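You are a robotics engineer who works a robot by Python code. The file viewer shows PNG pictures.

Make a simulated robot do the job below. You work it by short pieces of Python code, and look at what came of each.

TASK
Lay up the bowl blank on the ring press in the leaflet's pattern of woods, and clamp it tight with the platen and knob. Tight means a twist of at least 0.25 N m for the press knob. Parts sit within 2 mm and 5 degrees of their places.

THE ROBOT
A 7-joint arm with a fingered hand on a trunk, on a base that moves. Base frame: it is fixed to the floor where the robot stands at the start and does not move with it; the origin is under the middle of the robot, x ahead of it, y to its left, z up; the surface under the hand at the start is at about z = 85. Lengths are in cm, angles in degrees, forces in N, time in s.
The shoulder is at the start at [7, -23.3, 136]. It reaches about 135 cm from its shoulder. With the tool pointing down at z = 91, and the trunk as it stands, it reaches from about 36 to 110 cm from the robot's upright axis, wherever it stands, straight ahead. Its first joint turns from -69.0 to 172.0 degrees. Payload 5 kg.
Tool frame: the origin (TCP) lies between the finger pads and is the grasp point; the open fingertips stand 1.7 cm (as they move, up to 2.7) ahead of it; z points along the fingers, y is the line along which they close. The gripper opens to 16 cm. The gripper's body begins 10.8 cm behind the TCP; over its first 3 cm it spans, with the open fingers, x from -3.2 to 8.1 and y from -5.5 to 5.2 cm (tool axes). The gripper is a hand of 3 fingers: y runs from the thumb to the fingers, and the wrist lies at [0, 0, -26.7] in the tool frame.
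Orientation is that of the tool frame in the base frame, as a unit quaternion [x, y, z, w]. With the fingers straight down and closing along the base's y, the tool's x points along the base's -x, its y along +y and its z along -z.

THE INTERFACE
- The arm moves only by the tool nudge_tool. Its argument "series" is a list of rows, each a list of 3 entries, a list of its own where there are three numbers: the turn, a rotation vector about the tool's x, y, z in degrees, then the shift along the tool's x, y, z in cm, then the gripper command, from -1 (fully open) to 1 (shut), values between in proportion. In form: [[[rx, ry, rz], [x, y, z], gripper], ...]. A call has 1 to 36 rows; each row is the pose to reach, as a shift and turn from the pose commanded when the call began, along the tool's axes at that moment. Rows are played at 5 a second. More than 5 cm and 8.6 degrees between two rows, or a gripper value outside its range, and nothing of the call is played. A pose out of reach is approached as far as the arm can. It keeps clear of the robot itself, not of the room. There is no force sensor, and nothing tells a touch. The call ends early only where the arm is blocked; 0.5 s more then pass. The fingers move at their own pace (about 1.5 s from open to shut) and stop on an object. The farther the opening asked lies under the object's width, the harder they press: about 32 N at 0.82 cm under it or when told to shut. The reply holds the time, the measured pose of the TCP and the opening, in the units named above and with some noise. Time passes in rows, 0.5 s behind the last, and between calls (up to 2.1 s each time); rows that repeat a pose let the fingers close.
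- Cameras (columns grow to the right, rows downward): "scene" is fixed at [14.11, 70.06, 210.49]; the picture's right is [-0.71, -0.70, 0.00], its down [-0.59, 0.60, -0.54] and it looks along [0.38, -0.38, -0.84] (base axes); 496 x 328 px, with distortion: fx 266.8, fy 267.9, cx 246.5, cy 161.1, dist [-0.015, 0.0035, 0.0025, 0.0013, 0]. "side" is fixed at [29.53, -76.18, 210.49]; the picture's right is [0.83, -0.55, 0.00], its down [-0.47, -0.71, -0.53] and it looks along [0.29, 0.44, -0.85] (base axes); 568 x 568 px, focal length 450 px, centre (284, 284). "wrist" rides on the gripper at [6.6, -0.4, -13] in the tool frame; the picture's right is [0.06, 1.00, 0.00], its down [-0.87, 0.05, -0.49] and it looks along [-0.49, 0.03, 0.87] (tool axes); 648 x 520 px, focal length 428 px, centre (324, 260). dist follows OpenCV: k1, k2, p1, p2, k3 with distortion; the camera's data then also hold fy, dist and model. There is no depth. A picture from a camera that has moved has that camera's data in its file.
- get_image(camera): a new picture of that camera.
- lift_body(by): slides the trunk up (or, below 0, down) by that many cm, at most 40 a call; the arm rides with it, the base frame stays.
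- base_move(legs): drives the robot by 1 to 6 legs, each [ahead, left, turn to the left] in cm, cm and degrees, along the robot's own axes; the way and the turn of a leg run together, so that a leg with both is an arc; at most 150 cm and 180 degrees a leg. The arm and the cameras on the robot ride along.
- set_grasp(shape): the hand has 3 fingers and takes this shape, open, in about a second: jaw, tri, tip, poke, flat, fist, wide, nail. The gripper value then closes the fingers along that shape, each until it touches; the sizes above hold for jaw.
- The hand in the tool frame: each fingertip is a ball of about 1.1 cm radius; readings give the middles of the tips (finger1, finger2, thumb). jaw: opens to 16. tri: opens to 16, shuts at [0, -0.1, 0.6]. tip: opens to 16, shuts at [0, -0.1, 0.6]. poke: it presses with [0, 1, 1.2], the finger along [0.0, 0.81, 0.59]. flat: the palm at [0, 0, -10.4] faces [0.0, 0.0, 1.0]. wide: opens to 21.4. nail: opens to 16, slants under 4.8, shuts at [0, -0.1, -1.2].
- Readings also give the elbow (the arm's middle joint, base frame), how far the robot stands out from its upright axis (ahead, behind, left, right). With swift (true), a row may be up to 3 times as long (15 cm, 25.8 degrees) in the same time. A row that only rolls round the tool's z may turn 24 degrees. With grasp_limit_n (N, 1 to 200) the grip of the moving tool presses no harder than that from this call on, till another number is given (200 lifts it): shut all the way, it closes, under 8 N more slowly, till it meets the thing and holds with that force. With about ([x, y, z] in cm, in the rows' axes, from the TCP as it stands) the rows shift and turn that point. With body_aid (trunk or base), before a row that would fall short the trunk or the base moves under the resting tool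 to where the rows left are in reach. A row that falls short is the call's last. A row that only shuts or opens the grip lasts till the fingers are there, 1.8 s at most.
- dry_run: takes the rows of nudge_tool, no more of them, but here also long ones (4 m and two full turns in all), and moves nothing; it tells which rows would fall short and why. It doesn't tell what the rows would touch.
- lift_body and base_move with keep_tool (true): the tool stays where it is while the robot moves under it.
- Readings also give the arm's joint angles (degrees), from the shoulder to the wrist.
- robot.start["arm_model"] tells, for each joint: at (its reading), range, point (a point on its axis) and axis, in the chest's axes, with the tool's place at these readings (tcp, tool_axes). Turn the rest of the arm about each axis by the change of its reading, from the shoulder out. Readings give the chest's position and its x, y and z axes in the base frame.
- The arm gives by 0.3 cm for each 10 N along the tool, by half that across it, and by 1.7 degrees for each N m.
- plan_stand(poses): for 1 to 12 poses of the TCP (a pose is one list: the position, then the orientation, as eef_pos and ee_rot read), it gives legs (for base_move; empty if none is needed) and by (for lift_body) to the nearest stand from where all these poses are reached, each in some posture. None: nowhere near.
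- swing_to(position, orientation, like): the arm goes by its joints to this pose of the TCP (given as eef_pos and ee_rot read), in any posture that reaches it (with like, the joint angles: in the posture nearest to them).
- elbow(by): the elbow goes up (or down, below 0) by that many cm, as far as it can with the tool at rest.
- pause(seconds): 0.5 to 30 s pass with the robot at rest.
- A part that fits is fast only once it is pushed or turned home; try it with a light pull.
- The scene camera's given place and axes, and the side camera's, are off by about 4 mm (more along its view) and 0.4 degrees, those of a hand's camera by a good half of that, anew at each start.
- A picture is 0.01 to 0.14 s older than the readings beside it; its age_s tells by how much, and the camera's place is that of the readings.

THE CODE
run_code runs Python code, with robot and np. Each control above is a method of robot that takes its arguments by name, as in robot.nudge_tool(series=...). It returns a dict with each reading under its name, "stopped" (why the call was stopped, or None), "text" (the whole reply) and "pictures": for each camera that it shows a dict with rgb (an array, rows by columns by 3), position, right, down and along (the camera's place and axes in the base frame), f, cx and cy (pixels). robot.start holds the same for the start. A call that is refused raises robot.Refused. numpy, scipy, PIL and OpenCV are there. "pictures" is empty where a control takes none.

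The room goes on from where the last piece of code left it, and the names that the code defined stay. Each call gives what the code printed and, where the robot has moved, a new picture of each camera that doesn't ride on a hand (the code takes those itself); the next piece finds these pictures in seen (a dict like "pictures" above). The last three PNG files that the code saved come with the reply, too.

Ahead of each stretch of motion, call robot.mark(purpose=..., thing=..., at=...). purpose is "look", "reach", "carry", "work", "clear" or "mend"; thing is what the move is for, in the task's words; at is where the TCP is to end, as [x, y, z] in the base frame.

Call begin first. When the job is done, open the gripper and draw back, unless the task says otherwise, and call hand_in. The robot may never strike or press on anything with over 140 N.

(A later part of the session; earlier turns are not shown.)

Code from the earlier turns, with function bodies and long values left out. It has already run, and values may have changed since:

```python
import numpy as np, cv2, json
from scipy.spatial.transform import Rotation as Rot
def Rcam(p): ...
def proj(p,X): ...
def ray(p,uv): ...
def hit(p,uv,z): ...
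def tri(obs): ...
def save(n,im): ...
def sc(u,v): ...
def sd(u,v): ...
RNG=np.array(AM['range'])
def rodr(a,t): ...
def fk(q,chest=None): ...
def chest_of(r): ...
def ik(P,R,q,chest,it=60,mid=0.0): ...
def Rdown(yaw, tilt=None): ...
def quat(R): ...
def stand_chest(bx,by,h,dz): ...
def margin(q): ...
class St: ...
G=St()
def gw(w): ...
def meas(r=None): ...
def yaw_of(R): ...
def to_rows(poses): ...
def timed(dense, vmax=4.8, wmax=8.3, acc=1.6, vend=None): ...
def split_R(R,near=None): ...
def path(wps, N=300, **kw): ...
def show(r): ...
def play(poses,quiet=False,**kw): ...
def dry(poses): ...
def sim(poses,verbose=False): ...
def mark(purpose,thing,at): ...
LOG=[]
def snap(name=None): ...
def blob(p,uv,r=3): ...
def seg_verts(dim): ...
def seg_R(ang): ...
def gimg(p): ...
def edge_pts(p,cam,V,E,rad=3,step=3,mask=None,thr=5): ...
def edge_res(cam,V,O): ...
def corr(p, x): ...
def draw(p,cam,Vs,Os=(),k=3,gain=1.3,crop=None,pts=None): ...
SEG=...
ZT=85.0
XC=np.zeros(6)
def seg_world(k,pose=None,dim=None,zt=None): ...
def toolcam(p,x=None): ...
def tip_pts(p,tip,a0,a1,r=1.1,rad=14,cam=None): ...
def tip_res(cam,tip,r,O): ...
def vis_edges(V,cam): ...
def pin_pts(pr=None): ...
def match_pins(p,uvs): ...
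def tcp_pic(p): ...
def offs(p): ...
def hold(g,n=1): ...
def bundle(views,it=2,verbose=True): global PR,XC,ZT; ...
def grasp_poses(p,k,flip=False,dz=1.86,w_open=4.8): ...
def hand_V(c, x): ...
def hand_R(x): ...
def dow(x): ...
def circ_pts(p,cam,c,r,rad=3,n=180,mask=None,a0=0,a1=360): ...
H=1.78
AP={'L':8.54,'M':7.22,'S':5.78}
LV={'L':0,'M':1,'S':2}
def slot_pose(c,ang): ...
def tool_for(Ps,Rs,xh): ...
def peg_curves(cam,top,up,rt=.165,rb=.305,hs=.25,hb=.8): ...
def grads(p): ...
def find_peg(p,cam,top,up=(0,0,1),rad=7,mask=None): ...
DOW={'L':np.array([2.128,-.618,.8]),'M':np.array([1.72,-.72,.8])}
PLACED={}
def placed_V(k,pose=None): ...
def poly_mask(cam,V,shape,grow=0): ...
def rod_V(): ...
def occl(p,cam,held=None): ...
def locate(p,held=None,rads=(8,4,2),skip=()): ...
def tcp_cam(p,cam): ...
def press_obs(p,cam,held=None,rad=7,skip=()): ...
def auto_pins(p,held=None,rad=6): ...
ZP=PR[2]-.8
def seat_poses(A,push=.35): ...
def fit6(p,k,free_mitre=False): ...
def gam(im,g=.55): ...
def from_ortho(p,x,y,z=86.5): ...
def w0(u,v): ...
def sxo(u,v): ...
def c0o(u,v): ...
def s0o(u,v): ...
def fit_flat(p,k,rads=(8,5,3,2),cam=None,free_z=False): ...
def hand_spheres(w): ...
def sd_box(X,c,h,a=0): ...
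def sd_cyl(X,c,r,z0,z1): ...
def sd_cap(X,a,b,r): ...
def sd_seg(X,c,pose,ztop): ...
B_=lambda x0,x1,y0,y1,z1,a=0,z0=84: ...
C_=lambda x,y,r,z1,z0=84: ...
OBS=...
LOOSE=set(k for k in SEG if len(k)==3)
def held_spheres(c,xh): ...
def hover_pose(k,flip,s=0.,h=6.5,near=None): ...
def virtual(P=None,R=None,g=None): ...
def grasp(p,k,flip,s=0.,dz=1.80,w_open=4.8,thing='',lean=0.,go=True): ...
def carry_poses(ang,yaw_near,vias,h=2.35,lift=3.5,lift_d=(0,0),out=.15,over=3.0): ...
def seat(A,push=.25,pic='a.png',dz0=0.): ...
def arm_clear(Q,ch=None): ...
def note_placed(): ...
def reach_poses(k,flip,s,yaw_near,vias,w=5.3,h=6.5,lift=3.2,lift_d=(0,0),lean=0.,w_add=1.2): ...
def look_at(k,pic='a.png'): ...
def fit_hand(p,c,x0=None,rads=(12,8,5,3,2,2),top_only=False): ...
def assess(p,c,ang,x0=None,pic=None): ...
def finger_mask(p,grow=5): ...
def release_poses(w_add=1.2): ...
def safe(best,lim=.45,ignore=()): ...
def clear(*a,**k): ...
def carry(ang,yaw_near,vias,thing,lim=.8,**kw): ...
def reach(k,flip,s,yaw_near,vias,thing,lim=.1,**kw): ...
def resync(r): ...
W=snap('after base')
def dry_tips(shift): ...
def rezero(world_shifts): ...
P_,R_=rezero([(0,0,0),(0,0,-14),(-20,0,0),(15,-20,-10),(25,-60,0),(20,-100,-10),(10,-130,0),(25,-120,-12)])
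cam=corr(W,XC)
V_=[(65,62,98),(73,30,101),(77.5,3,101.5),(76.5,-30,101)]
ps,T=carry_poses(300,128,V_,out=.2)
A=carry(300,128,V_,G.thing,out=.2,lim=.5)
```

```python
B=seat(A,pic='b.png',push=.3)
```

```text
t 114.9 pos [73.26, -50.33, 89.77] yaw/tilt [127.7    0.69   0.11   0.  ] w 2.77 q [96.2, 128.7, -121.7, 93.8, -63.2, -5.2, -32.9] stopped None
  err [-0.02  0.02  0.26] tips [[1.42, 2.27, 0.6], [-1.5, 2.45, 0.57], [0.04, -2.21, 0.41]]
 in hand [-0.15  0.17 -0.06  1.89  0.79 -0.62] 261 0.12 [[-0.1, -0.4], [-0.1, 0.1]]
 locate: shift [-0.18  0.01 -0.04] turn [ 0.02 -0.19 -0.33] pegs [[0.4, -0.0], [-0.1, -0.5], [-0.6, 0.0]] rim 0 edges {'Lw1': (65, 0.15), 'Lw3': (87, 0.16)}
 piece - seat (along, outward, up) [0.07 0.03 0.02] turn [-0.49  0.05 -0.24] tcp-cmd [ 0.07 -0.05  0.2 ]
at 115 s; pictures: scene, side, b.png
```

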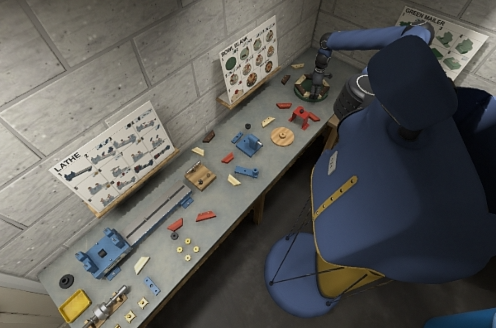

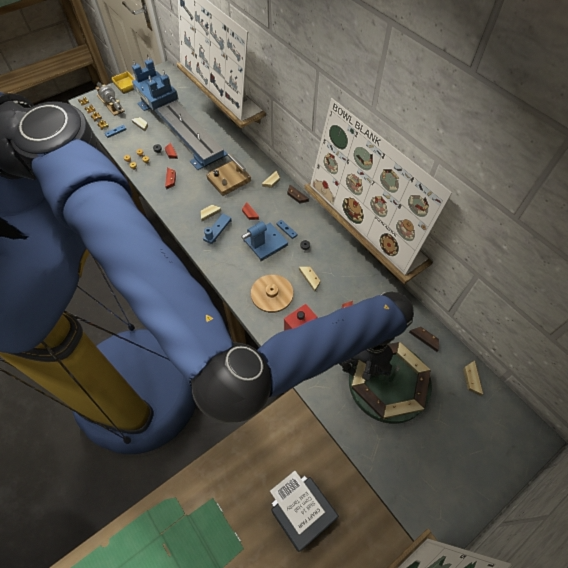

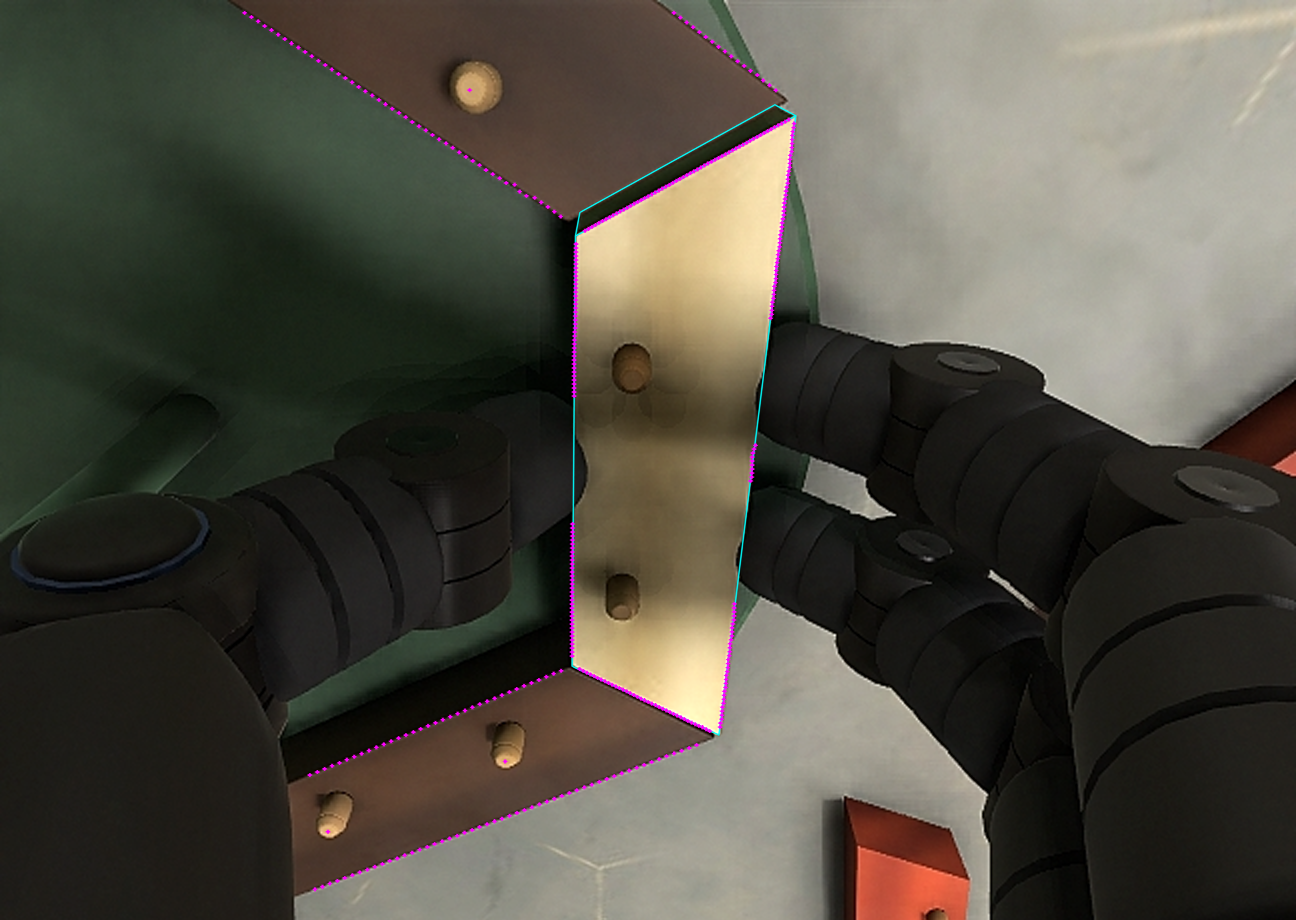

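```python
note_placed(); AP['M']=7.23; AP['S']=5.79
def static_clear(P,R,w,held=None,skip=(),extra={},lim=1.2):
    S=hand_spheres(w); n=len(S)
    if held is not None: S=np.vstack([S,held])
    X=S[:,:3]@R.T+P; fs=dict(OBS); out={}
    for k in LOOSE: fs[k]=lambda X,k=k:sd_seg(X,k[0],SEG[k],ZT+H)
    for k,v in {**PLACED,**extra}.items(): fs[k]=lambda X,k=k,v=v:sd_seg(X,k[0],v,ZP+H*(LV[k[0]]+1))
    for k,f in fs.items():
        if k in skip: continue
        d=f(X)-S[:,3]; j=d.argmin()
        if d[j]<lim: out[k]=(round(float(d[j]),2),int(j))
    return out
def sp(c,ang): P,a=slot_pose(c,ang); return [P[0],P[1],a]
ch=chest_of(G.r); q0=np.array(G.r['joint angles'])
def q_at(P,yaw,tl=None):
    q=q0.copy(); P0,R0=meas(); y0=G.yaw
    for t in np.linspace(0,1,25)[1:]: q,e=ik(P0*(1-t)+np.array(P)*t,Rdown(y0+(yaw-y0)*t,tl),q,ch,it=10)
    return q.round(),round(e,2)
for ang,flip,s,yaw in [(30,0,2.1,218.2),(90,0,2.1,-81.8),(90,0,-2.1,-81.8),(90,1,0,98.2),(150,0,2.1,-21.8),(330,0,2.1,158.2),(330,0,2.3,158.2)]:
    Ps,a=slot_pose('M',ang); R=Rdown(yaw); P=Ps+s*R[:,0]
    ex={'Ma':sp('M',ang+60),'Mb':sp('M',ang-60)}
    print(ang,flip,s,[static_clear(P,R,w,extra=ex,skip=[k for k in PLACED]) for w in(2.95,4.3)],q_at(P,yaw))
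for k,flip,s in [('Mm1',1,0),('Mm1',0,2.1),('Mm1',0,-2.1),('Mw1',0,2.1),('Mw1',0,-2.1),('Mr1',0,2.1),('Mr1',0,-2.1),('Mr2',0,2.1),('Mm2',0,2.1),('Mw2',0,2.1),('Mw2',0,-2.1),('Mw2',1,0)]:
    T,yw=hover_pose(k,flip,s,0,near=100); print(k,flip,s,round(yw),static_clear(T,Rdown(yw),4.5,skip=[k],lim=2),static_clear(T+[0,0,6.5],Rdown(yw),4.8,skip=[k],lim=2),q_at(T,yw))
```

```text
30 0 2.1 [{'rod': (0.6, 40), 'Ma': (0.27, 30)}, {'rod': (0.4, 40), 'Ma': (0.61, 30)}] (array([  76.,  121., -123.,   81.,  -47.,   13., -125.]), np.float64(0.01))
90 0 2.1 [{'rod': (0.6, 40), 'Ma': (0.27, 30)}, {'rod': (0.4, 40), 'Ma': (0.61, 30)}] (array([ 123.,  126., -115.,   62.,  -84.,  -18.,  151.]), np.float64(0.01))
90 0 -2.1 [{'rod': (0.61, 40), 'Mb': (0.27, 30)}, {'rod': (0.4, 40), 'Mb': (0.61, 30)}] (array([ 120.,  130., -112.,   67.,  -84.,  -18.,  151.]), np.float64(0.01))
90 1 0 [{'rod': (0.39, 25), 'Ma': (0.86, 15), 'Mb': (0.86, 0)}, {'rod': (0.18, 25), 'Ma': (1.18, 15), 'Mb': (1.18, 0)}] (array([ 101.,  122., -121.,   69.,  -68.,    1.,  -19.]), np.float64(0.01))
150 0 2.1 [{'rod': (0.6, 40), 'Ma': (0.27, 30)}, {'rod': (0.4, 40), 'Ma': (0.61, 30)}] (array([ 122.,  123., -120.,   67.,  -82.,  -15.,  100.]), np.float64(0.01))
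330 0 2.1 [{'rod': (0.6, 40), 'Ma': (0.27, 30)}, {'rod': (0.4, 40), 'Ma': (0.61, 30)}] (array([  88.,  129., -120.,   91.,  -59.,    0.,  -66.]), np.float64(0.0))
330 0 2.3 [{'rod': (0.77, 40), 'Ma': (0.1, 30)}, {'rod': (0.58, 40), 'Ma': (0.44, 30)}] (array([  88.,  129., -120.,   91.,  -59.,    0.,  -66.]), np.float64(0.0))
Mm1 1 0 147 {'wall': (1.89, 40)} {'wall': (1.82, 40)} (array([  39.,   82., -136.,   30.,   11.,   53.,   -3.]), np.float64(0.02))
Mm1 0 2.1 -33 {'wall': (0.14, 10)} {'wall': (0.09, 10)} (array([ 170.,  113., -116.,   13.,  -65.,  -53.,   58.]), np.float64(2.82))
Mm1 0 -2.1 -33 {} {} (array([ 161.,  109., -147.,   16.,  -70.,  -17.,   77.]), np.float64(3.48))
Mw1 0 2.1 196 {'wall': (1.44, 40), 'plate': (1.44, 21)} {'wall': (1.35, 40)} (array([  92.,   96., -140.,   59.,  -47.,   22.,  -94.]), np.float64(0.0))
Mw1 0 -2.1 196 {'plate': (1.4, 6), 'Lm2': (1.79, 23)} {} (array([  92.,   99., -135.,   65.,  -50.,   16.,  -93.]), np.float64(0.0))
Mr1 0 2.1 -42 {} {} (array([ 130.,  126., -135.,   97.,  -83.,  -24.,  150.]), np.float64(0.02))
Mr1 0 -2.1 -42 {} {} (array([ 127.,  129., -131.,   97.,  -83.,  -24.,  147.]), np.float64(0.01))
Mr2 0 2.1 150 {} {} (array([  89.,   22., -127.,  109.,  -55.,  -13.,   64.]), np.float64(0.0))
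Mm2 0 2.1 176 {'platen': (1.85, 20)} {} (array([ 101.,  102., -137.,  111.,  -57.,  -15.,  -41.]), np.float64(0.0))
Mw2 0 2.1 12 {'wall': (-1.99, 25)} {'wall': (-2.05, 25)} (array([  95.,   56., -136.,   94.,  -49.,    0.,  155.]), np.float64(0.0))
Mw2 0 -2.1 12 {'wall': (-2.55, 25)} {'wall': (-2.62, 25)} (array([  96.,   60., -137.,   94.,  -48.,    0.,  151.]), np.float64(0.0))
Mw2 1 0 192 {'wall': (-2.5, 40)} {'wall': (-2.6, 40)} (array([  96.,   58., -138.,   94.,  -48.,    0.,  -27.]), np.float64(0.0))
at 115 s; pictures: none, as the robot has not moved
```

```python
def dry_seq(wps,verbose=True):
    # wps: (P,yaw[,tilt]); long rows, turns cut into steps under 60 degrees
    ps=[]; P0=G.P; y0=G.yaw
    for w in wps:
        n=int(max(1,np.ceil(abs(w[1]-y0)/50)))
        for t in np.arange(1,n+1)/n: ps.append((P0*(1-t)+np.array(w[0],float)*t,Rdown(y0+(w[1]-y0)*t,w[2] if len(w)>2 else None),G.g))
        P0=np.array(w[0],float); y0=w[1]
    r=robot.dry_run(series=to_rows(ps)); print(len(ps),r['text'].split('fingertips at')[0].strip()); return r
up=np.array([0,0,10.])
def slotT(c,ang,yaw,s): return slot_pose(c,ang)[0]+s*Rdown(yaw)[:,0]
S30=slotT('M',30,218.2,2.1); st0=[(G.P+up,G.yaw),(S30+up,218.2),(S30,218.2),(S30+up,218.2)]
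T1,_=hover_pose('Mm1',False,-2.1,0); S90=slotT('M',90,-81.8,-2.1)
r=dry_seq(st0+[(T1+up*.7,-32.5),(T1,-32.5),(T1+up*.7,-32.5),(S90+up,-81.8),(S90,-81.8)]); print([k for k in r if k!='pictures'])
T2,_=hover_pose('Mm1',True,0,0); S90f=slotT('M',90,98.2,0)
dry_seq(st0+[(T2+up*.7,147.5),(T2,147.5),(T2+up*.7,147.5),(S90f+up,98.2),(S90f,98.2)])
T3,_=hover_pose('Mm2',False,2.1,0); S90b=slotT('M',90,-81.8,2.1)
dry_seq(st0+[(T3+up,176),(T3,176),(T3+up,176),(S90b+up,278.2),(S90b,278.2)])
dry_seq(st0+[(T3+up,176),(T3,176),(T3+up,176),(S90b+up,-81.8),(S90b,-81.8)])
T4,_=hover_pose('Sm3',False,0,0)
dry_seq([(G.P+up,G.yaw),((77,5,101),150),(T4+up,194),(T4,194)])
```

```text
15 every row is in reach
['stopped', 'text', 'every row is in reach', 'fingertips at the last pose, as now bent (base frame)']
11 every row is in reach
12 every row is in reach
15 every row is in reach
4 every row is in reach
at 115 s; pictures: scene, side
```

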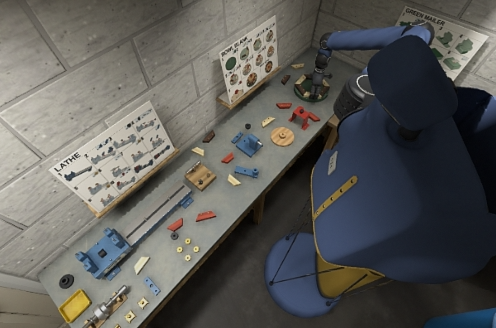

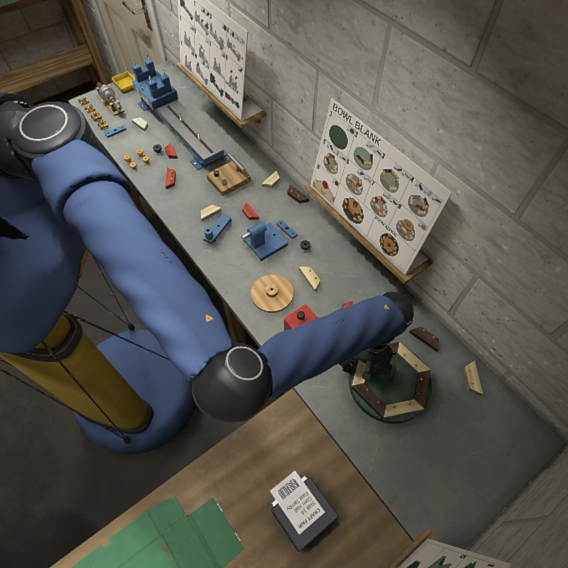

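```python
V_=[(74,-44,97),(76.5,-28,101),(77.5,3,101.5),(69,36,99.5)]
n,e=reach('Mr2',False,2.1,150,V_,'red segment of ring 2',w_add=1.05,lift_d=(-.1,.12),w=5.2)
```

```text
clearance {'rod': (0.27, 0, 'hand40'), 'plate': (0.26, 0, 'hand30'), 'Lm3': (0.33, 0, 'hand15')}
sim rows 26 min [  52.   30. -121.   95.  -83.  -16.  -31.] max [ 92. 127. -70. 129. -57.   0.  62.] end [  80.   30. -106.  113.  -74.  -16.   62.] err 0.0
 arm {'wall': 8.9, 'leaflet': 1.3, 'leaflet2': 12.2}
t 122.6 pos [60.92, 48.81, 93.45] yaw/tilt [149.33   0.3    0.17   0.  ] w 4.92 q [84.8, 29.2, -112.1, 115.3, -69.2, -14.6, 64.9] stopped None
  err [ 0.08 -0.1   0.09] tips [[1.5, 3.59, 0.61], [-1.51, 3.69, 0.64], [-0.03, -3.75, 0.47]]
 found Mr2 [ 61.74  50.26 150.46] 172 0.09 was [ 61.9  50.8 149.7] offs (array([ 0.04, -0.07, -0.02]), array([ 0.15,  0.21, -0.24]))
at 123 s; pictures: scene, side, a.png
```

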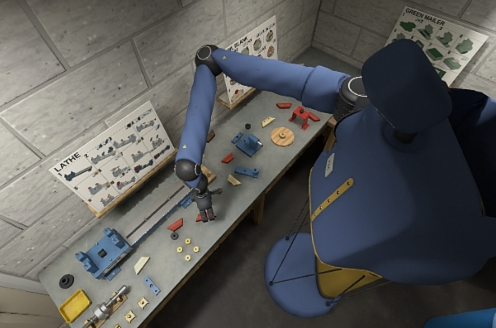

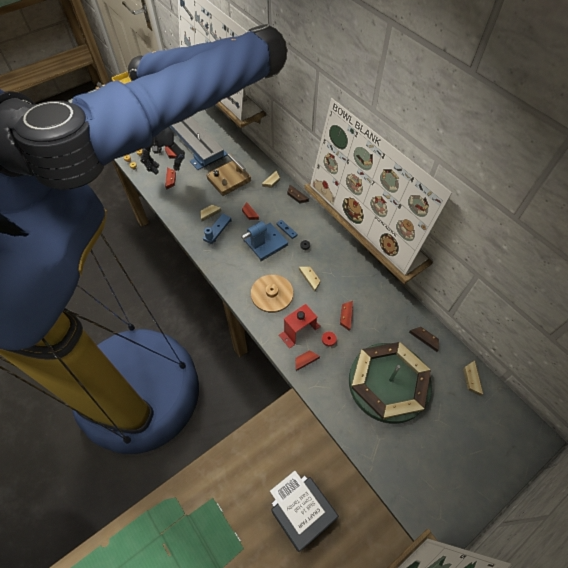

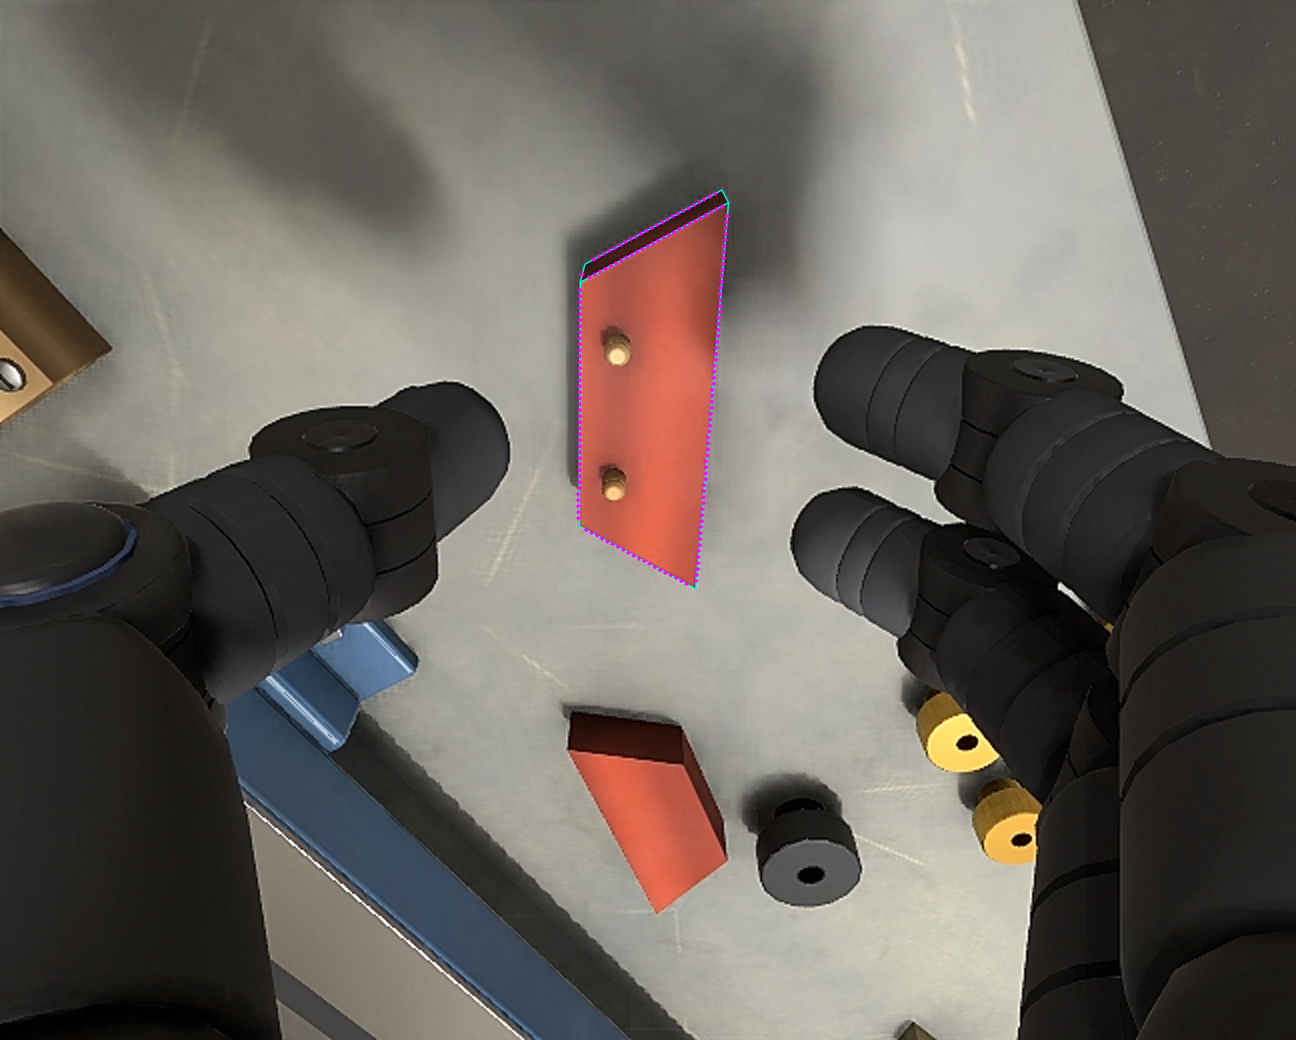

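```python
WMr2=G.W; x,O,e=fit_flat(G.W,'Sr3',rads=(10,6,4,2)); print(x,len(O),e); SEG['Sr3']=list(x[:3])
Wab=[p for p in LOG if p['name']=='after base'][0]
print('black knob',tri([(corr(WMr2,XC),np.array([811,874])/2),(corr(Wab,XC),np.array([374,338])/2)]))
xh=grasp(G.W,'Mr2',False,2.1,w_open=4.8,thing=G.thing)
```

```text
[67.86 63.28 -7.53 -0.  ] 115 0.10103295456309347
black knob (array([64.29, 67.24, 87.18]), [array([-0.79,  0.58]), array([ 0.09, -1.03])])
 clearance {'Mr2': (0.52, 4, 'hand30')}
t 124.6 pos [60.49, 48.51, 86.75] yaw/tilt [150.77   0.21  -0.14   0.  ] w 2.89 q [80.2, 28.0, -114.5, 111.0, -65.5, -18.7, 60.1] stopped None
  err [-0.12 -0.02 -0.07] tips [[1.53, 2.45, 0.59], [-1.48, 2.42, 0.58], [-0.03, -2.57, 0.36]]
 in hand [-2.13  0.04  0.04  1.54  0.22  1.12] 246 0.11 [[-0.2, 0.1], [-0.3, -0.4]] expected [-2.1  -0.06  0.02  0.   -0.    0.  ]
 piece in world [61.79 50.38 86.71] tilt [-1.51 -0.03 -0.88]
at 125 s; pictures: scene, side, a.png
```

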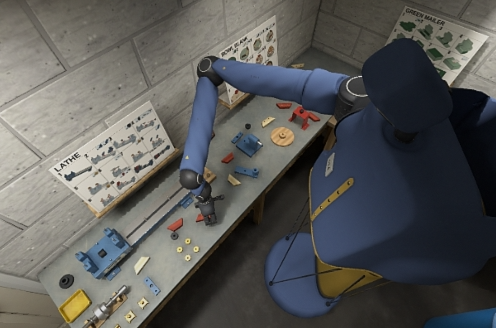

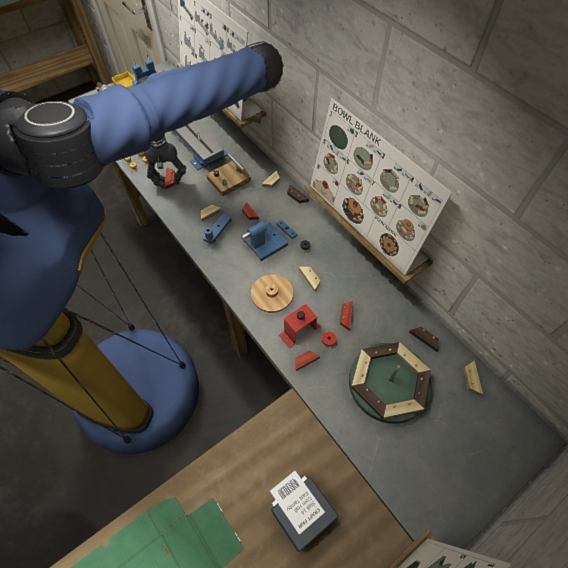

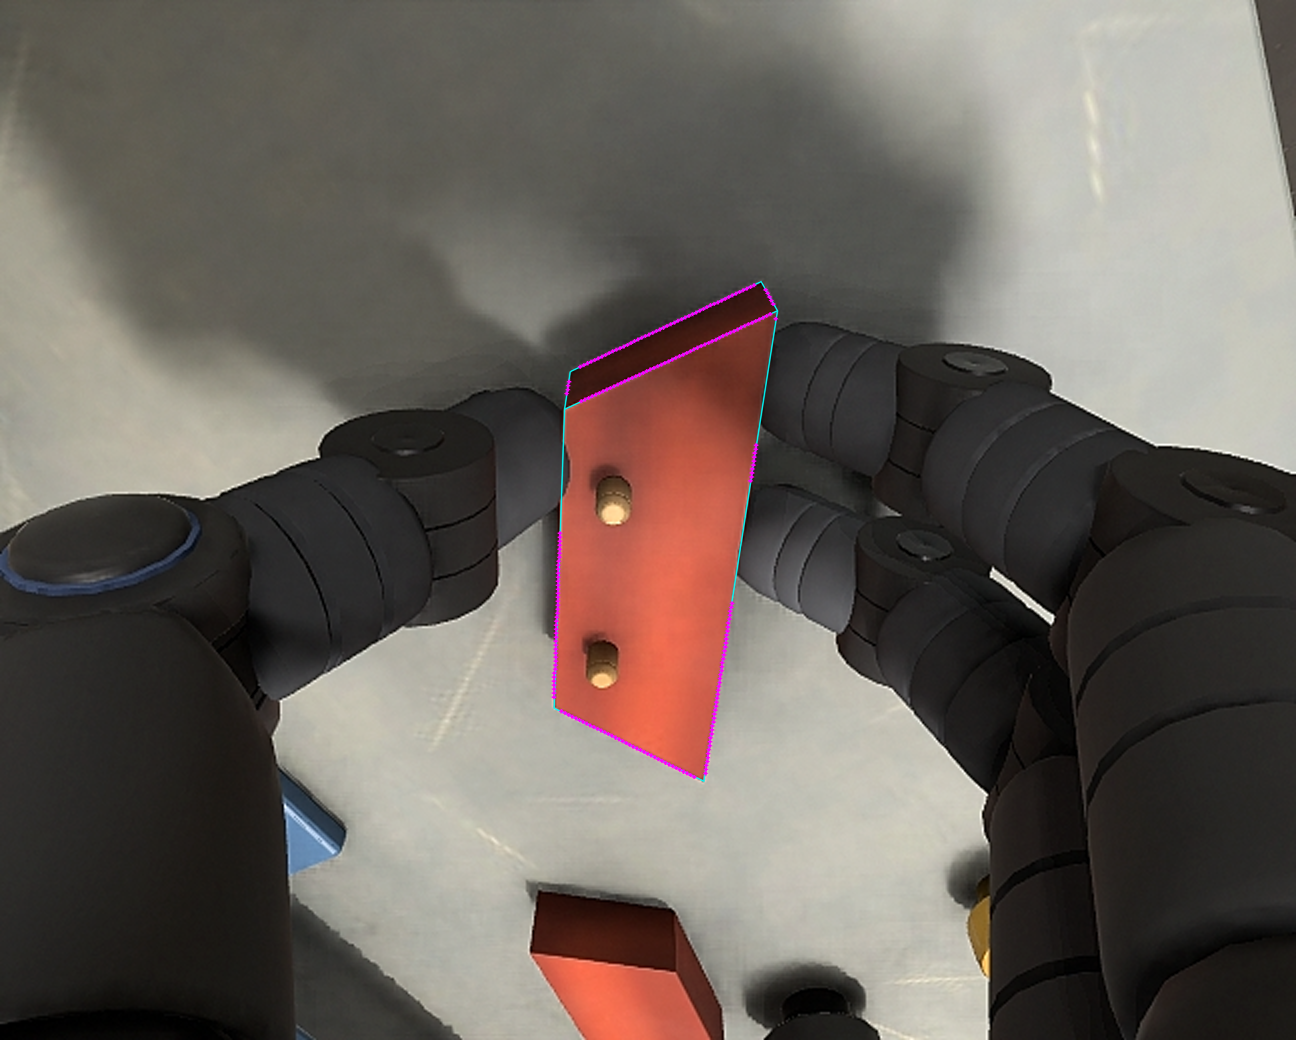

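```python
OBS['bknob']=C_(64.25,67.3,1.6,87.5); AP['M']=7.2; AP['S']=5.8; DOW['M']=np.array([1.735,-.705,.8]); DOW['L']=np.array([2.12,-.6,.8]); OFF=np.array([0,-.1,-.06])
V_=[(66,38,98),(77,5,101.5),(73,-28,101.5),(69.5,-52,100)]
A=carry(30,218,V_,G.thing,lim=.5,h=2.0); print(A['ok'],G.r['elbow'])
```

```text
clearance {'rod': (0.51, 29, 'hand40')}
sim rows 30 min [  32.   28. -114.   84.  -75.  -18. -107.] max [ 89. 125. -93. 130. -12.  24.  61.] end [  32.  112. -114.   84.  -12.   24. -103.] err 0.0
t 131.7 pos [74.28, -62.91, 93.63] yaw/tilt [219.07  -0.12   0.82   0.  ] w 2.84 q [90.3, 126.5, -117.4, 79.7, -63.7, 3.9, -134.9] stopped None
  err [ 0.09  0.07 -0.  ] tips [[1.49, 2.41, 0.61], [-1.48, 2.42, 0.58], [0.02, -2.39, 0.43]]
 in hand [-2.14  0.05 -0.03  1.34  0.8   0.9 ] 246 0.09 [[-0.1, -0.2], [-0.0, -0.1]]
 locate: shift [ 0.11 -0.09 -0.11] turn [ 0.22  0.21 -0.3 ] pegs [[0.1, 1.4], [0.2, -0.2], [1.4, -0.0], [2.3, 0.0]] rim 0 edges {'Lw1': (13, 0.78), 'Lm1': (65, 0.65), 'Lw2': (57, 0.47), 'Lm3': (56, 0.23)}
 piece - seat (along, outward, up) [ 0.11 -0.07  2.07] turn [ 0.26  0.01 -0.35] tcp-cmd [ 0.09  0.1  -0.09]
True [37.16, -52.25, 149.0]
at 132 s; pictures: scene, side, a.png
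```

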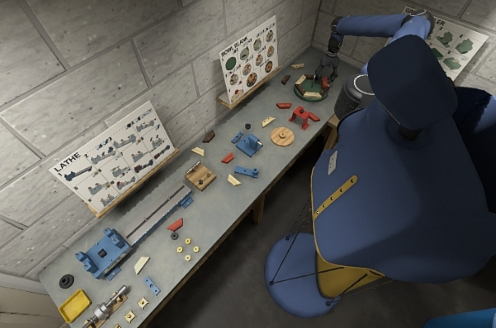

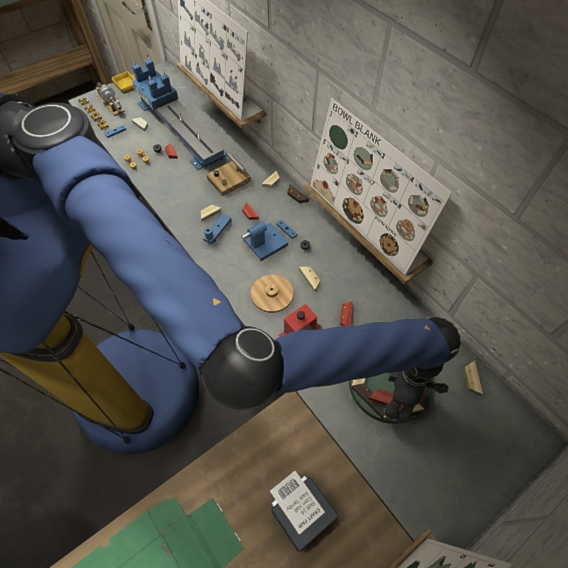

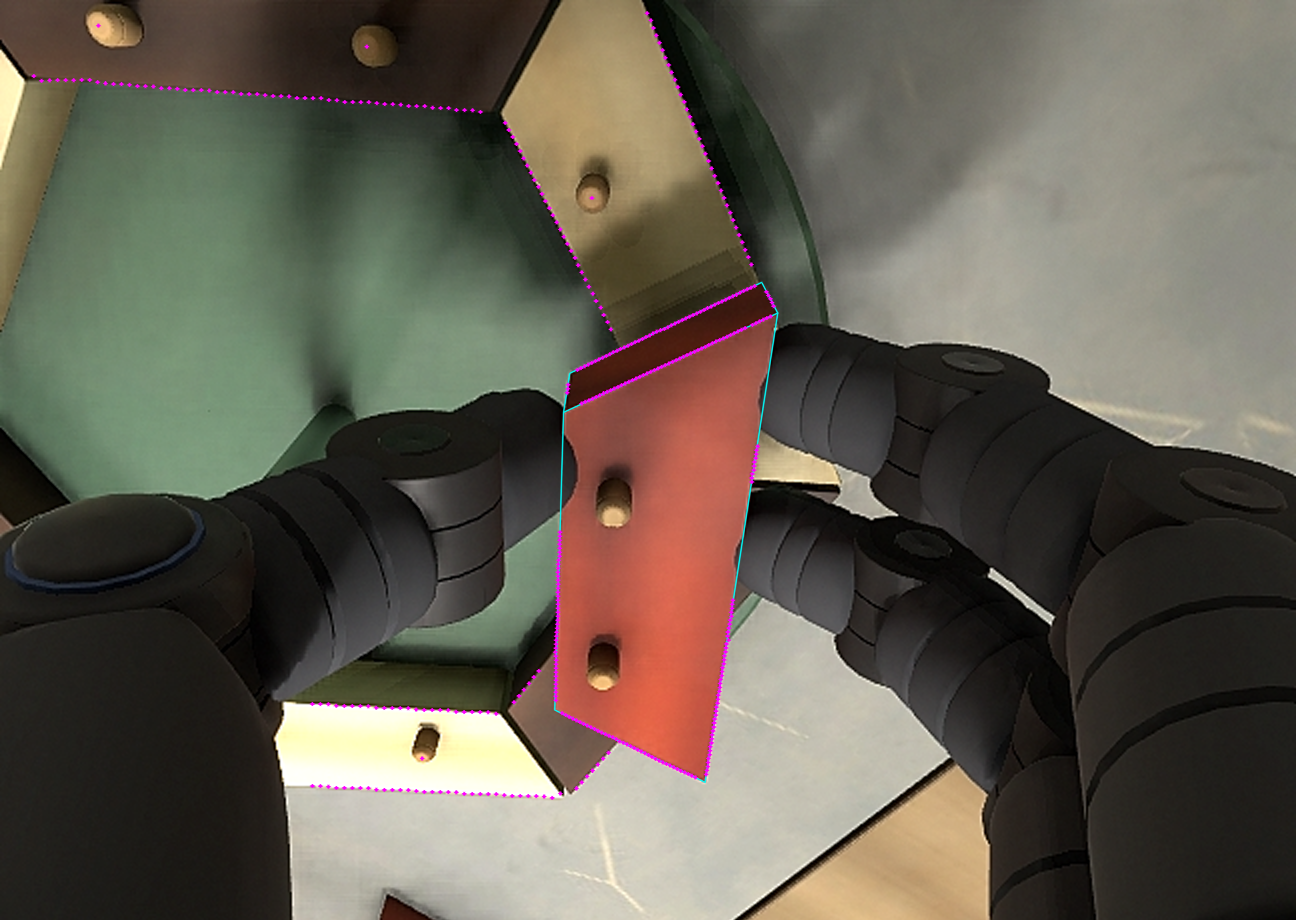

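```python
B=seat(A,pic='b.png',push=.3)
```

```text
t 133.2 pos [74.25, -63.13, 91.51] yaw/tilt [219.43  -0.17   0.71   0.  ] w 2.87 q [91.5, 125.5, -120.6, 78.1, -61.5, 4.4, -135.5] stopped None
  err [ 0.03 -0.03  0.24] tips [[1.5, 2.4, 0.58], [-1.52, 2.31, 0.47], [0.02, -2.39, 0.43]]
 in hand [-2.13  0.02 -0.06  1.04  0.72  1.  ] 189 0.11 [[-0.1, -0.2], [-0.1, 0.0]]
 locate: shift [-0.06  0.02 -0.04] turn [ 0.24  0.26 -0.1 ] pegs [[-0.1, 0.2], [-0.0, -0.1], [2.1, 0.3], [1.8, -0.1]] rim 0 edges {'Lw1': (32, 0.26), 'Lm1': (66, 0.36), 'Lw2': (56, 0.49), 'Lm3': (51, 0.24)}
 piece - seat (along, outward, up) [-0.    0.03  0.06] turn [ 0.65 -0.05  0.22] tcp-cmd [0.05 0.08 0.24]
at 133 s; pictures: scene, side, b.png
```

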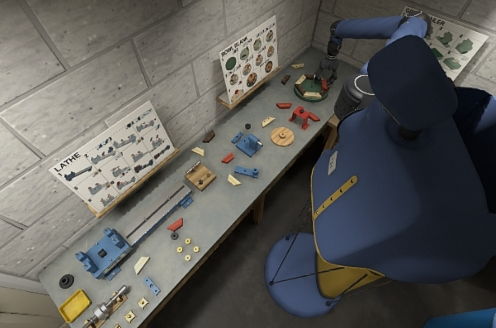

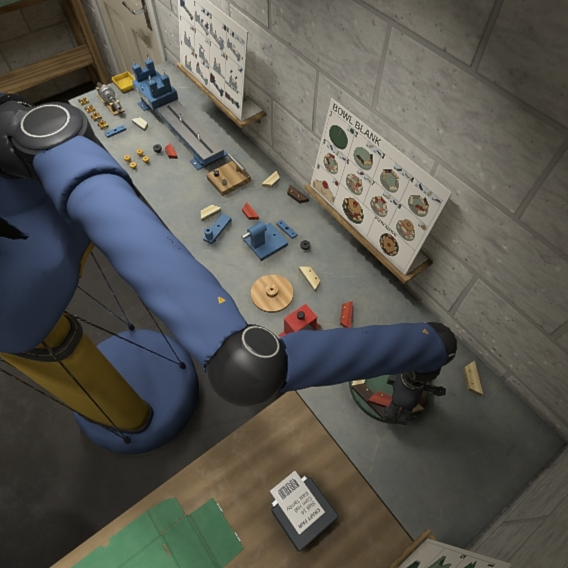

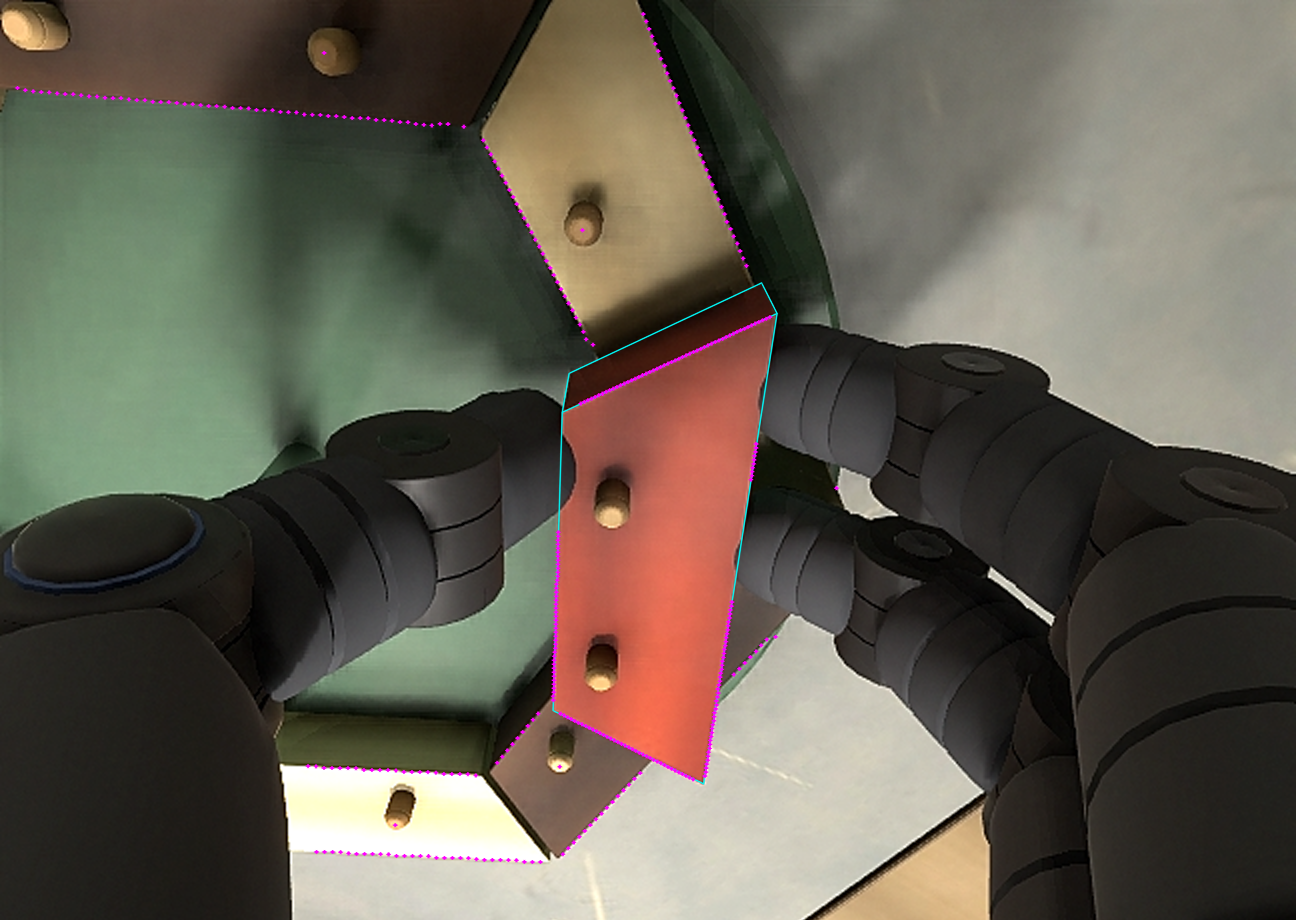

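```python
note_placed()
def rake_T(k,back,s,w,z):
    x,y,a=SEG[k]; R=Rdown(a); return np.array([x,y,z])+(back-(w/2+.95))*R[:,1]+s*R[:,0],a
rel=release_poses(1.1); T,yw=rake_T('Mw2',1.8,.7,16,93.0); print(T,yw)
with virtual(*rel[-1]):
    y0,t0=split_R(G.R,G.yaw)
    ps=path([(G.P+[0,0,4],y0,t0,G.g,2.5),(G.P+[-.3,1,10.5],y0-4,t0,G.g),((75,-40,103),165,None,gw(5)),((78,-10,102.5),85,None,gw(9)),((82.5,11,101),30,None,gw(14.5)),(T,yw,None,-1)])
    clear(ps,lim=3); arm_clear(sim(ps)); dry(ps)
T2,_=rake_T('Mw2',3.0,.7,16,ZT+1.85); print(static_clear(T2,Rdown(yw),16,lim=3))
```

```text
[89.56 16.23 93.  ] 11.591817792194554
 clearance {'wall': (2.15, 30, 'hand20'), 'rod': (0.31, 0, 'hand40'), 'plate': (2.16, 0, 'hand0'), 'barrel': (2.91, 27, 'hand30'), 'Lw1': (0.59, 0, 'hand15'), 'Lm1': (0.38, 0, 'hand15'), 'Mr2': (0.33, 0, 'hand30')}
sim rows 31 min [  41.   69. -120.   79.  -83.  -15. -133.] max [ 87. 127. -59. 127. -52.  13. 151.] end [ 57.  69. -75. 105. -77. -15. 151.] err 0.0
 arm {'wall': 4.1, 'leaflet': -0.9}
31 would fall short: row 26, 27, 28, 29, 30, 31 (row 26: joint 7 at its end (1 is at the shoulder); short by 0.5 cm and 54.0 degrees; another posture of the arm reaches the last pose; with body_aid the robot looks for a place from which the rows are in reach)
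fingertips at the last pose, as now bent (base frame): [[91.6, 18.2, 92.3], [92.1, 15.2, 92.3], [87.2, 15.7, 92.4]]
{'wall': (0.96, 20), 'tailbase': (2.24, 32), 'Sr2': (1.19, 31), 'Mw2': (0.3, 16)}
at 133 s; pictures: scene, side
```

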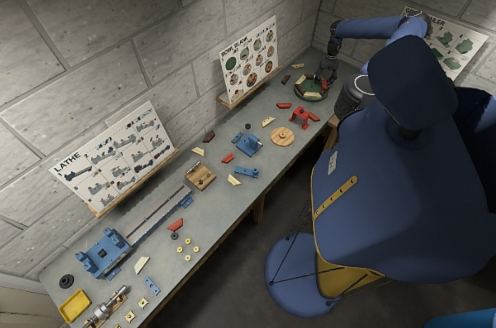

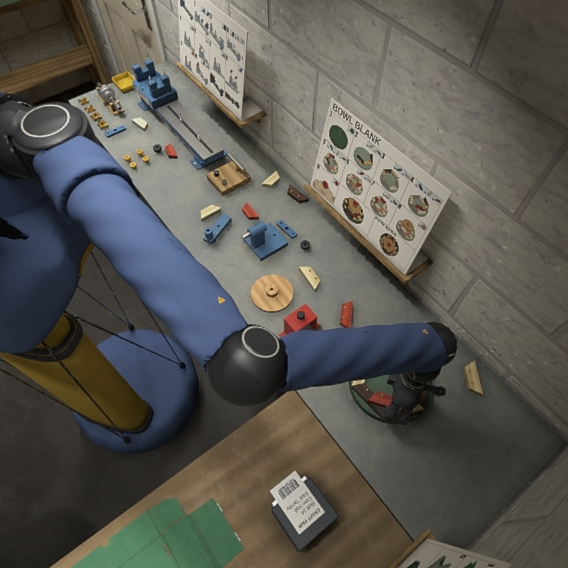

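```python
def to_rows(poses):
    rows=[]; prev=np.zeros(3)
    for P,R,g in poses:
        rv=np.degrees(Rot.from_matrix(G.R.T@R).as_rotvec()); n=np.linalg.norm(rv)
        if n>60:
            alt=rv*(1-360/n)
            if np.linalg.norm(alt-prev)<np.linalg.norm(rv-prev): rv=alt
        prev=rv; rows.append([[float(v) for v in rv],[float(v) for v in G.R.T@(P-G.P)],float(np.clip(g,-1,1))])
    return rows
def ik2(P,R,q,ch,q5=-66,it=10):
    q=np.array(q,float)
    for k in range(it):
        p,Rr,pts,axs=fk(q,ch); e=np.r_[P-p,30*Rot.from_matrix(R@Rr.T).as_rotvec()]; J=np.vstack([np.cross(axs,p-pts).T,30*axs.T])
        Ji=J.T@np.linalg.inv(J@J.T+np.eye(6)); N=np.eye(7)-Ji@J; g=np.zeros(7); g[4]=np.radians(q5-q[4])*.5
        dq=np.degrees(Ji@e+(N@g if k<it-3 else 0)); m=np.abs(dq).max(); q=np.clip(q+dq*min(1,10/m),RNG[:,0],RNG[:,1])
    return q,np.linalg.norm(e)
def sim(poses,verbose=False):
    q=np.array(G.r['joint angles']); ch=chest_of(G.r); Q=[];E=[]
    for P,R,g in poses:
        q,e=ik2(P,R,q,ch); Q.append(q);E.append(e)
    Q=np.array(Q); print('sim rows',len(poses),'min',Q.min(0).round(),'max',Q.max(0).round(),'end',q.round(),'err',round(max(E),2),'elbow',fk(q,ch)[2][3].round()); return Q
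# leaflet as a leaning slab
def slab(bl,br,tl):
    bl,br,tl=map(np.array,(bl,br,tl)); u=br-bl; v=tl-bl; lu,lv=np.linalg.norm(u),np.linalg.norm(v); u=u/lu; v=v-u*(u@v); v/=np.linalg.norm(v); n=np.cross(u,v); M=np.c_[u,v,n]; c=bl+u*lu/2+v*lv/2
    return lambda X:sd_box((X-c)@M,np.zeros(3),np.array([lu/2,lv/2,.4]))
L1=slab((92.1,3.3,106.9),(94.9,-38.1,106.9),(97.2,3.5,136)); OBS['leaflet']=lambda X:np.minimum(B_(92.1,103.6,-39.8,4.4,107,3.9,103.5)(X),L1(X))
with virtual(*rel[-1]):
    arm_clear(sim(ps+[(T2,Rdown(yw),-1)])); dry(ps+[(T2,Rdown(yw),-1)])
S150=slotT('M',150,-21.8,2.1)
dry_seq([(G.P+up,G.yaw),((78,-10,102.5),85),(T2+up,11.6),(T2,11.6),(T2+up,11.6),(S150+up,-21.8),(S150,-21.8),(S150+up,-21.8),(T1+up*.7,-32.5),(T1,-32.5),(T1+up*.7,-32.5),(S90+up,-81.8),(S90,-81.8)])
```

```text
sim rows 32 min [  66.   66. -119.   78.  -77.  -12. -137.] max [ 94. 129. -86. 127. -62.   6. 154.] end [  74.   66. -105.  100.  -62.  -11.  151.] err 0.0 elbow [ 81. -20. 143.]
 arm {'wall': 3.5, 'leaflet': 0.1}
32 every row is in reach
fingertips at the last pose, as now bent (base frame): [[92.8, 18.4, 86.2], [93.3, 15.4, 86.2], [88.4, 16.0, 86.3]]
16 every row is in reach
at 133 s; pictures: scene, side
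```

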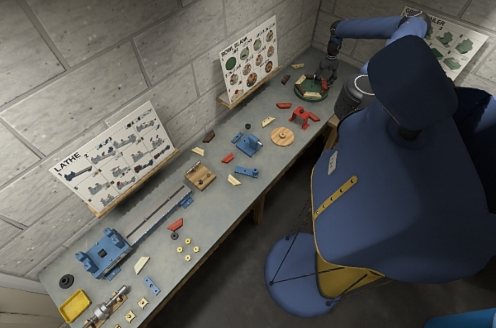

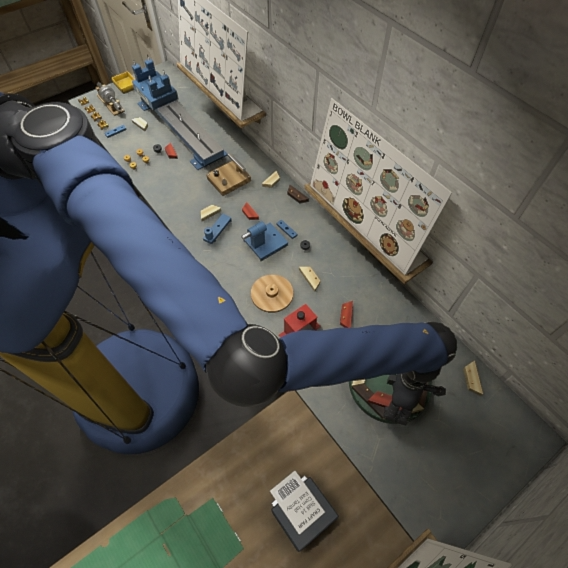

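```python
def arm_clear(Q,ch=None):
    ch=ch or chest_of(G.r); best={}
    for q in Q:
        pts=fk(q,ch)[2]; t=np.linspace(0,1,24)[:,None]; X=np.vstack([pts[1]*(1-t)+pts[3]*t,pts[3]*(1-t)+pts[4]*t]); r=np.r_[np.full(24,7.),np.linspace(6.6,5,24)]
        for k in('wall','rwall','leaflet','leaflet2','mailer'):
            d=(OBS[k](X)-r).min(); best[k]=min(best.get(k,99),round(float(d),1))
    print(' arm',{k:v for k,v in best.items() if v<15}); return min(best.values())
with virtual(*rel[-1]): arm_clear(sim(ps))
mark('clear',G.thing,G.Tseat); play(rel,quiet=True)
G.thing='walnut segment of ring 2'; mark('reach',G.thing,T); play(ps)
print(G.r['elbow']); arm_clear([G.r['joint angles']])
look_at('Mw2'); WM=G.W
save('b.png',cv2.resize(WM['rgb'],None,fx=3,fy=3,interpolation=cv2.INTER_CUBIC))
```

```text
sim rows 31 min [  66.   69. -119.   78.  -77.  -12. -137.] max [ 94. 129. -86. 127. -65.   6. 154.] end [  80.   69. -106.  106.  -67.  -10.  154.] err 0.0 elbow [ 81. -22. 146.]
 arm {'wall': 5.9, 'leaflet': 2.7}
t 142.0 pos [89.53, 16.23, 92.98] yaw/tilt [11.77  0.06  0.25  0.  ] w 15.99 q [76.9, 70.3, -100.9, 107.8, -69.1, -11.3, 154.1] stopped None
  err [-0.03 -0.   -0.02] tips [[1.54, 8.99, 0.64], [-1.46, 9.05, 0.58], [0.02, -9.22, 0.53]]
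[79.92, -22.35, 145.13]
 arm {'wall': 6.1, 'leaflet': 2.7}
 found Mw2 [96.89 17.04 11.63] 229 0.1 was [96.7  16.99 11.59] offs (array([ 0.03,  0.12, -0.09]), array([-0.04,  0.07, -0.  ]))
at 142 s; pictures: scene, side, a.png, b.png
```

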